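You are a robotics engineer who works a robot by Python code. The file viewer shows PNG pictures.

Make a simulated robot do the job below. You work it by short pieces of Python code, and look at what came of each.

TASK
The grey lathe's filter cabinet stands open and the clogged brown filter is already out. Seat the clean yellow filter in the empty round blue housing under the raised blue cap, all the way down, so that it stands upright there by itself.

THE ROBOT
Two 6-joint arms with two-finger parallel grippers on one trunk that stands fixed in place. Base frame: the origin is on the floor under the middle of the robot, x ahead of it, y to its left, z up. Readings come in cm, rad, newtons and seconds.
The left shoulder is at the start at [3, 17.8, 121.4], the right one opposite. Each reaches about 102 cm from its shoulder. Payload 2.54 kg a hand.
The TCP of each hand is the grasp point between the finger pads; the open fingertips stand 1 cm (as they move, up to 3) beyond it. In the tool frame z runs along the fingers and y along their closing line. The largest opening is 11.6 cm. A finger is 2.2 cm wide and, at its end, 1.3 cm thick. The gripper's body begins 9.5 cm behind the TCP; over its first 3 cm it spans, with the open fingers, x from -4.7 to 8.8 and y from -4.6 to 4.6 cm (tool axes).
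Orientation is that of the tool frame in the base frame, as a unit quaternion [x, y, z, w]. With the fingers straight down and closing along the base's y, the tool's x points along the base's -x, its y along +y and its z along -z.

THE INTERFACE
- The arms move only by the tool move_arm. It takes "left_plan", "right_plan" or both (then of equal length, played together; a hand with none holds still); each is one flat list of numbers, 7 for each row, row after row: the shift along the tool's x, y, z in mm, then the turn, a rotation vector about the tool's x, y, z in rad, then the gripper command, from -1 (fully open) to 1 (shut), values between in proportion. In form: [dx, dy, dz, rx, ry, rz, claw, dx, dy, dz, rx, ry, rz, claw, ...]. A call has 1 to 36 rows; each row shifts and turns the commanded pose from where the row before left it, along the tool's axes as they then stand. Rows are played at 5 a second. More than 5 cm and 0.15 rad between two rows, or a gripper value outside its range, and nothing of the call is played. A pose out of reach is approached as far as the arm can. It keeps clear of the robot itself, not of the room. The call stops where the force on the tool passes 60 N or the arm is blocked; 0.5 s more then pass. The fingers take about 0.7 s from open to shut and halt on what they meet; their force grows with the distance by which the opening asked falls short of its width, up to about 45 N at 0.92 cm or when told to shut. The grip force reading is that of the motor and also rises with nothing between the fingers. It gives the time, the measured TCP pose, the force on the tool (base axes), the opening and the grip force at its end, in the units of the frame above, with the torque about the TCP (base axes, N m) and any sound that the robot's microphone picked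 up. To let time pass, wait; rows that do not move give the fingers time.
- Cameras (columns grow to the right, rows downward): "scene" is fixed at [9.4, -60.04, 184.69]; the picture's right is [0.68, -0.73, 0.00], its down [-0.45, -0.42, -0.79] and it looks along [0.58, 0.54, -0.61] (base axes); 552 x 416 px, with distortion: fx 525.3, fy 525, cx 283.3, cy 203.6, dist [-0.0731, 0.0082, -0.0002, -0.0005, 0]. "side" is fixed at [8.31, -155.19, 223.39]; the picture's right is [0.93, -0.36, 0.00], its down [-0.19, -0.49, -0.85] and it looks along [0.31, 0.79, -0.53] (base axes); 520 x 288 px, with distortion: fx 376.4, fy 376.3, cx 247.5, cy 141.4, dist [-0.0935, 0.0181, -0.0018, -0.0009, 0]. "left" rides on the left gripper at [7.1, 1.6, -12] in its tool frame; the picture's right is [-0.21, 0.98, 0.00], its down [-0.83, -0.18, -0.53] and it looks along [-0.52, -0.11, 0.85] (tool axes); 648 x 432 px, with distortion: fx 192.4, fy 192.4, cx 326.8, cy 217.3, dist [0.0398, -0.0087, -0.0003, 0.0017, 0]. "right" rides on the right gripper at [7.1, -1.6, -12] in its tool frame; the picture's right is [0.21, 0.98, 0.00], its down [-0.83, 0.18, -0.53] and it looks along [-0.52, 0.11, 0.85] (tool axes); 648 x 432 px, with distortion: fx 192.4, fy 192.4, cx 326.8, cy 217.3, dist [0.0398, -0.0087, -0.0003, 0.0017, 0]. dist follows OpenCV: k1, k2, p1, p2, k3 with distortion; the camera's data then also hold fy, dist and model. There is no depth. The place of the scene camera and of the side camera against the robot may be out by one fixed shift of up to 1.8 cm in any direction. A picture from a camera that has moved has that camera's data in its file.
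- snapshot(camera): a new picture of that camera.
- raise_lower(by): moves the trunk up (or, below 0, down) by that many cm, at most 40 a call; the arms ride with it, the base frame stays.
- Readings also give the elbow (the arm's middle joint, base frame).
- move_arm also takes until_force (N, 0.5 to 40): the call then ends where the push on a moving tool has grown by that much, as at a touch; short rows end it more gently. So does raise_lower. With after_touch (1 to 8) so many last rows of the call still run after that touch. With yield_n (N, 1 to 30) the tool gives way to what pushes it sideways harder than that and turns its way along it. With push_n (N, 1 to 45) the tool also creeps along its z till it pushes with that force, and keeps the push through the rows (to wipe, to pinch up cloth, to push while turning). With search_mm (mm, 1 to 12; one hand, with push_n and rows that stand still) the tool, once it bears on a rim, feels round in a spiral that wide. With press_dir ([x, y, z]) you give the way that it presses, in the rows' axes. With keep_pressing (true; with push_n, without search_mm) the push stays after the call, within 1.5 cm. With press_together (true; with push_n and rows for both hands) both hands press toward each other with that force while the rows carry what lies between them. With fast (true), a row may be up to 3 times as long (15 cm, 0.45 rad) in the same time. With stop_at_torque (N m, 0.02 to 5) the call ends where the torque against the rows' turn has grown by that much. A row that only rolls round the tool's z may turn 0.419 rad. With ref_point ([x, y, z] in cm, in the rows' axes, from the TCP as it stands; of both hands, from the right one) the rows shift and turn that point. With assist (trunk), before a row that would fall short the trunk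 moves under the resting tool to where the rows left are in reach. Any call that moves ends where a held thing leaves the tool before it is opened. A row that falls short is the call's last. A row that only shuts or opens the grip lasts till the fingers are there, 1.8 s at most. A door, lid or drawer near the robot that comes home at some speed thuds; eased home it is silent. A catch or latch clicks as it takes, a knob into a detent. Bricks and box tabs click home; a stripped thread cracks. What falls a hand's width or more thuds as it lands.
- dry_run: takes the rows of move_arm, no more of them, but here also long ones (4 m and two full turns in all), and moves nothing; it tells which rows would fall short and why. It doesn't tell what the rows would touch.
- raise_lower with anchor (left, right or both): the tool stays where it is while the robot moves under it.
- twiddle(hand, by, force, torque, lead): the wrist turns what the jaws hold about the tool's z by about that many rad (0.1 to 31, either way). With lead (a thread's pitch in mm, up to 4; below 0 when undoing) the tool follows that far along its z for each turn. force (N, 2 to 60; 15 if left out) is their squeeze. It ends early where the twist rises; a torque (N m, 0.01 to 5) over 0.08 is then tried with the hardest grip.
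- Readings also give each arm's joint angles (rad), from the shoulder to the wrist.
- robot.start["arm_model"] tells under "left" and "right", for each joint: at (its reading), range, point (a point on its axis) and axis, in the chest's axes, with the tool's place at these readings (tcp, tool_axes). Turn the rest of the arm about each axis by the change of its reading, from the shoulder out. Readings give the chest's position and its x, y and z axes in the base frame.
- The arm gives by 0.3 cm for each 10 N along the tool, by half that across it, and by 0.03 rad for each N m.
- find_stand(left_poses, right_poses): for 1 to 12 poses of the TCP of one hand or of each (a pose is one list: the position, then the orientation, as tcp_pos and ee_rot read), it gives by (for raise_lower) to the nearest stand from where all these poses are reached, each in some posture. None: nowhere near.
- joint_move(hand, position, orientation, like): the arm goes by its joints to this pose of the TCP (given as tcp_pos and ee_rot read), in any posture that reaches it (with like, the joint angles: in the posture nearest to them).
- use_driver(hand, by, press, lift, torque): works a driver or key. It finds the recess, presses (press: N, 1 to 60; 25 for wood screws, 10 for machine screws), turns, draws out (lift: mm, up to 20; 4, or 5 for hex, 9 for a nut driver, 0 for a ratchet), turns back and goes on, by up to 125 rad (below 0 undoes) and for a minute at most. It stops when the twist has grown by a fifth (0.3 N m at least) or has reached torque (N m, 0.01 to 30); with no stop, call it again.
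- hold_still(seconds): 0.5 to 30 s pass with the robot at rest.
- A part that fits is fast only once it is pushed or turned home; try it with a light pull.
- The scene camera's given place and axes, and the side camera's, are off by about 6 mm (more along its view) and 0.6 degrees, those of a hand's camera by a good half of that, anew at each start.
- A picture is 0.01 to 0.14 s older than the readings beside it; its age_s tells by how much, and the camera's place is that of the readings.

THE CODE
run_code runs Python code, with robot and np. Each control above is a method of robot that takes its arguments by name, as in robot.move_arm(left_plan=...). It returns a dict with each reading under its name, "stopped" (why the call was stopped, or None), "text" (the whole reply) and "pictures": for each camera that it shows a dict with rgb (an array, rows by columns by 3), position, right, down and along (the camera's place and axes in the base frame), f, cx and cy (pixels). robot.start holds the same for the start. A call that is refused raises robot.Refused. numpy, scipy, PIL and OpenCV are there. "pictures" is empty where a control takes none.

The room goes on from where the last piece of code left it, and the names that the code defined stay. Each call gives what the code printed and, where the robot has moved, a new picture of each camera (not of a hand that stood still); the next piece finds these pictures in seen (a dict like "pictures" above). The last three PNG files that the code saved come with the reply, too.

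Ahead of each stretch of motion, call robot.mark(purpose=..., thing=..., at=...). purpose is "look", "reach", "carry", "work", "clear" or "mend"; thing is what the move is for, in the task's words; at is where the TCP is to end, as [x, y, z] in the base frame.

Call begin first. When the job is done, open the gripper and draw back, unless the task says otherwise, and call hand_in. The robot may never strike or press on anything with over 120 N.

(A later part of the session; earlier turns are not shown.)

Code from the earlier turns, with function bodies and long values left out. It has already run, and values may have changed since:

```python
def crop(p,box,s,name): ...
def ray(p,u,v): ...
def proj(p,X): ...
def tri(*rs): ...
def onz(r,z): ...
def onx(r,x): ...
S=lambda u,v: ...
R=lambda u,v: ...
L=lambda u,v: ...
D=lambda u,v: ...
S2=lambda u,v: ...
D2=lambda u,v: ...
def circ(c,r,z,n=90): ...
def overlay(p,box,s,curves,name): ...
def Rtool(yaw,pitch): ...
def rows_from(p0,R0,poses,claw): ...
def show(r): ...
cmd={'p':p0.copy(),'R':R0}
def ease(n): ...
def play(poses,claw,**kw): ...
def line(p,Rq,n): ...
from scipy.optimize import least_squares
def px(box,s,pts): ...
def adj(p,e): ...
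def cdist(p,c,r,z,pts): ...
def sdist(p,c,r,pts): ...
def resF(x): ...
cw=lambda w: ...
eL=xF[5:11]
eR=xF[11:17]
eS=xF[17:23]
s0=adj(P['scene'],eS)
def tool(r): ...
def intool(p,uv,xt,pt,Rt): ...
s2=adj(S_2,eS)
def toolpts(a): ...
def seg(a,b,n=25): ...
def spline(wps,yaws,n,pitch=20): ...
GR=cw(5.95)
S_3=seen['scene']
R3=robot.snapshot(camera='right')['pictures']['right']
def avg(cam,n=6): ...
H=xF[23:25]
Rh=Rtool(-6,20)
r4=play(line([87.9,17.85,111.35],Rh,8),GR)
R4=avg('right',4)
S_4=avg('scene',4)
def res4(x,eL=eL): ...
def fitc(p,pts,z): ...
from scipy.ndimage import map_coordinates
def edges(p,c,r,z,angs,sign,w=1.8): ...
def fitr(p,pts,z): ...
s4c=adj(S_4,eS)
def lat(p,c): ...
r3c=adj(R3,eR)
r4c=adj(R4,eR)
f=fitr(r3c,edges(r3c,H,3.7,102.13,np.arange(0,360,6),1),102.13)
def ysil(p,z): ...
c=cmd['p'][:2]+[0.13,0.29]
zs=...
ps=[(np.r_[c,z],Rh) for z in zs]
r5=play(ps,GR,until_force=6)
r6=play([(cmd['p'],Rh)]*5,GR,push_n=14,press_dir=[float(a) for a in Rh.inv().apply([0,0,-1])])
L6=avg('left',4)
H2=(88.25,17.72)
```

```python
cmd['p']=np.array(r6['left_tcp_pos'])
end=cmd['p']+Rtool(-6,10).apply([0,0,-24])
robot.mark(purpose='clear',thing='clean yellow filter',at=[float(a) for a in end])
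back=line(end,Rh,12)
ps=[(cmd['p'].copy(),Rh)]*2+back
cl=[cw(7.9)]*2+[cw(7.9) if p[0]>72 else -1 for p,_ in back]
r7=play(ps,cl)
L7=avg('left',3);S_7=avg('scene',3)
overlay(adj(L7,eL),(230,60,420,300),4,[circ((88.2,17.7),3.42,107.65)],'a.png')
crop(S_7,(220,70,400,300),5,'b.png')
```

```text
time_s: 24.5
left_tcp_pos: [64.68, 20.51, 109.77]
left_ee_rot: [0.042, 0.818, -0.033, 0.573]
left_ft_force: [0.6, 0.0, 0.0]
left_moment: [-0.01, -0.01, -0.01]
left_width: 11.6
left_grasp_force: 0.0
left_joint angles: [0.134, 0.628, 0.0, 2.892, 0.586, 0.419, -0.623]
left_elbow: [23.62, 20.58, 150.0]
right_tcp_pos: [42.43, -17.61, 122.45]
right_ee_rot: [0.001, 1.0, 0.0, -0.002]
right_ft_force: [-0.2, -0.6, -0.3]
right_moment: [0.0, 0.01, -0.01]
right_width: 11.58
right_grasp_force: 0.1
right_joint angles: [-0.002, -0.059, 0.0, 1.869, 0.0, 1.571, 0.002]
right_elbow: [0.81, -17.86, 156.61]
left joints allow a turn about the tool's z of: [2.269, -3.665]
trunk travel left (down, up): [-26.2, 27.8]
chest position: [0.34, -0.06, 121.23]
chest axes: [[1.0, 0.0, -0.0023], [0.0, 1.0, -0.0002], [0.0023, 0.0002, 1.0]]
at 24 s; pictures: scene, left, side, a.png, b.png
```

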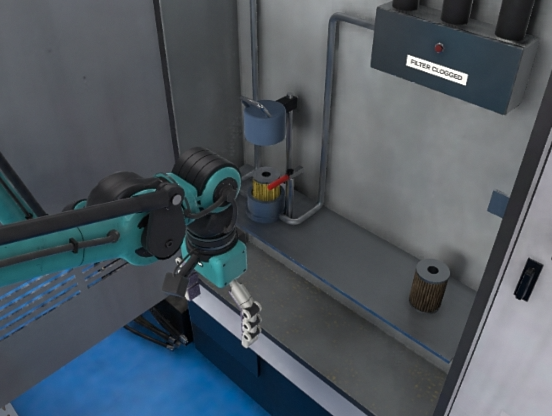

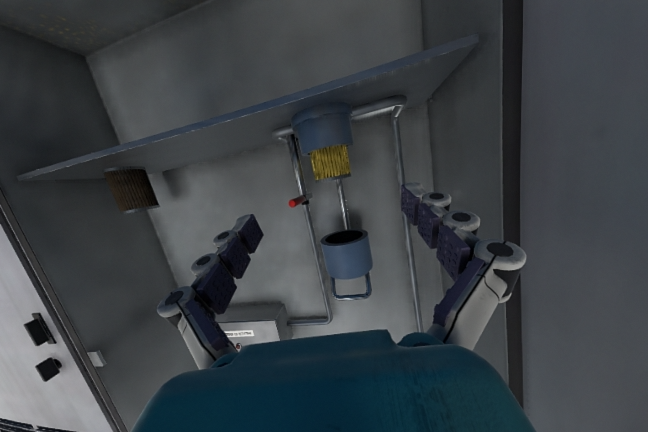

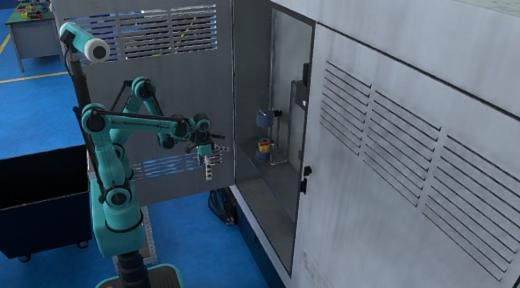

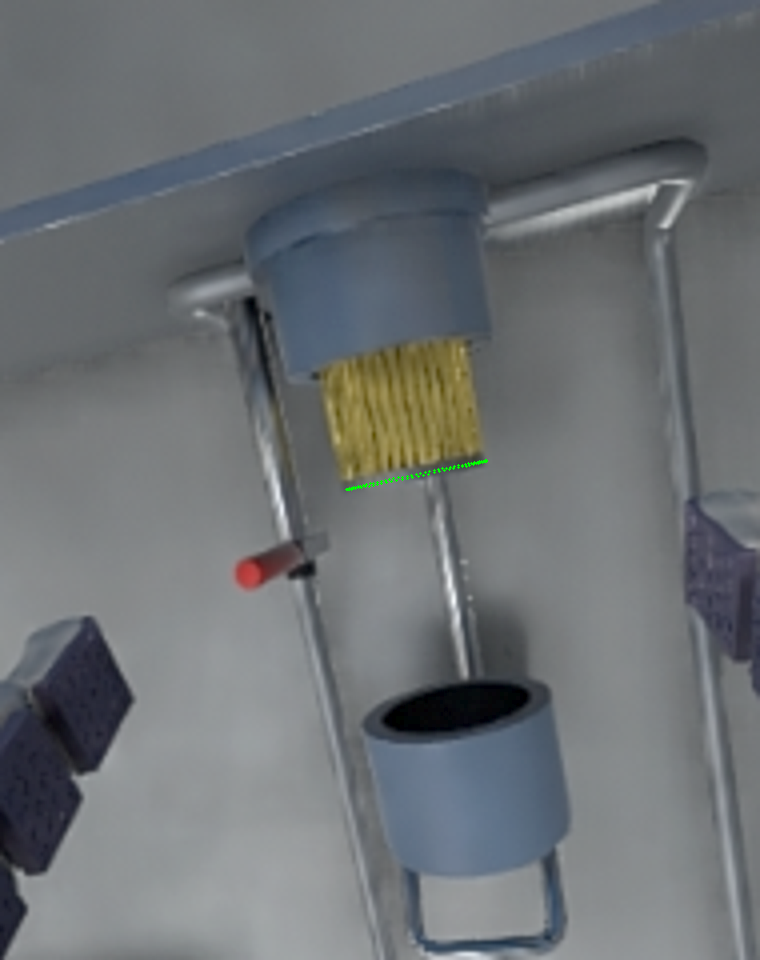

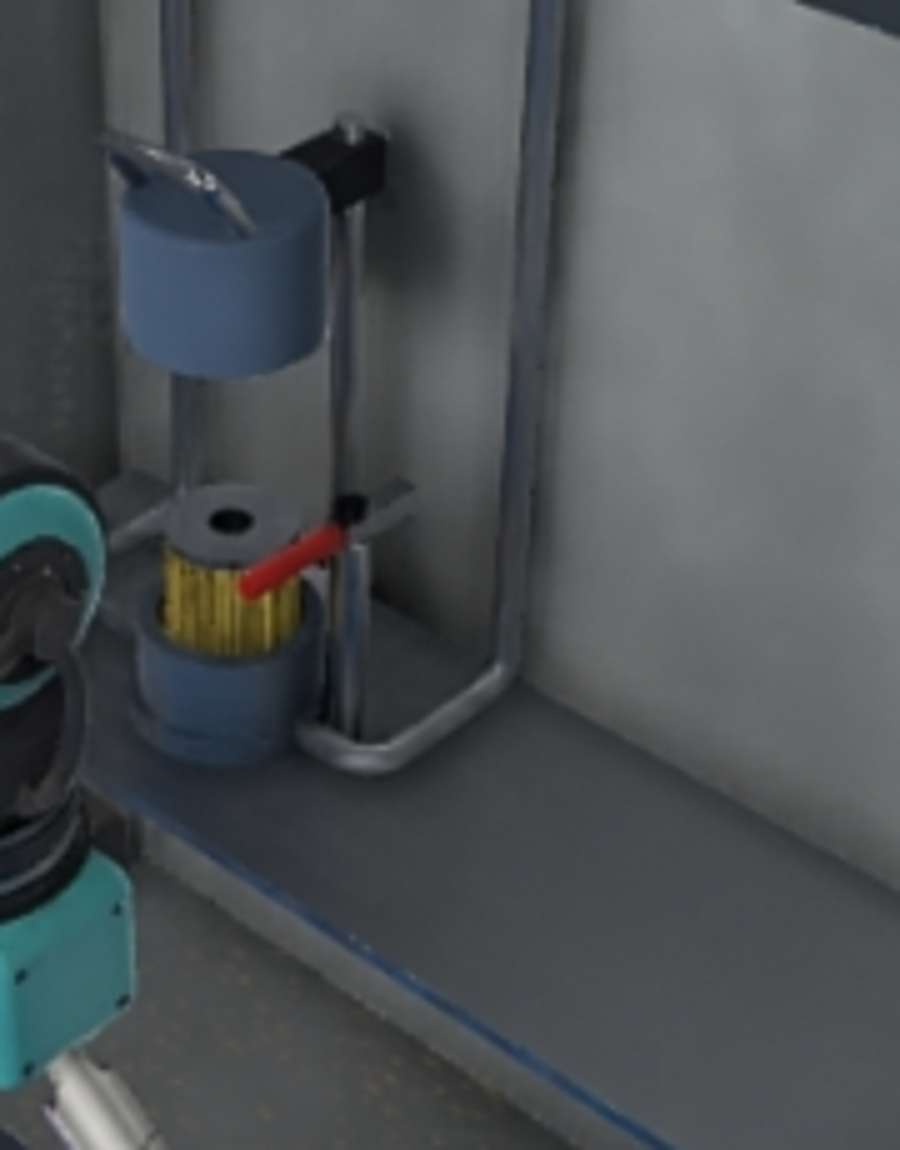

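Request:
hand_in()

```text
Handed in.
```

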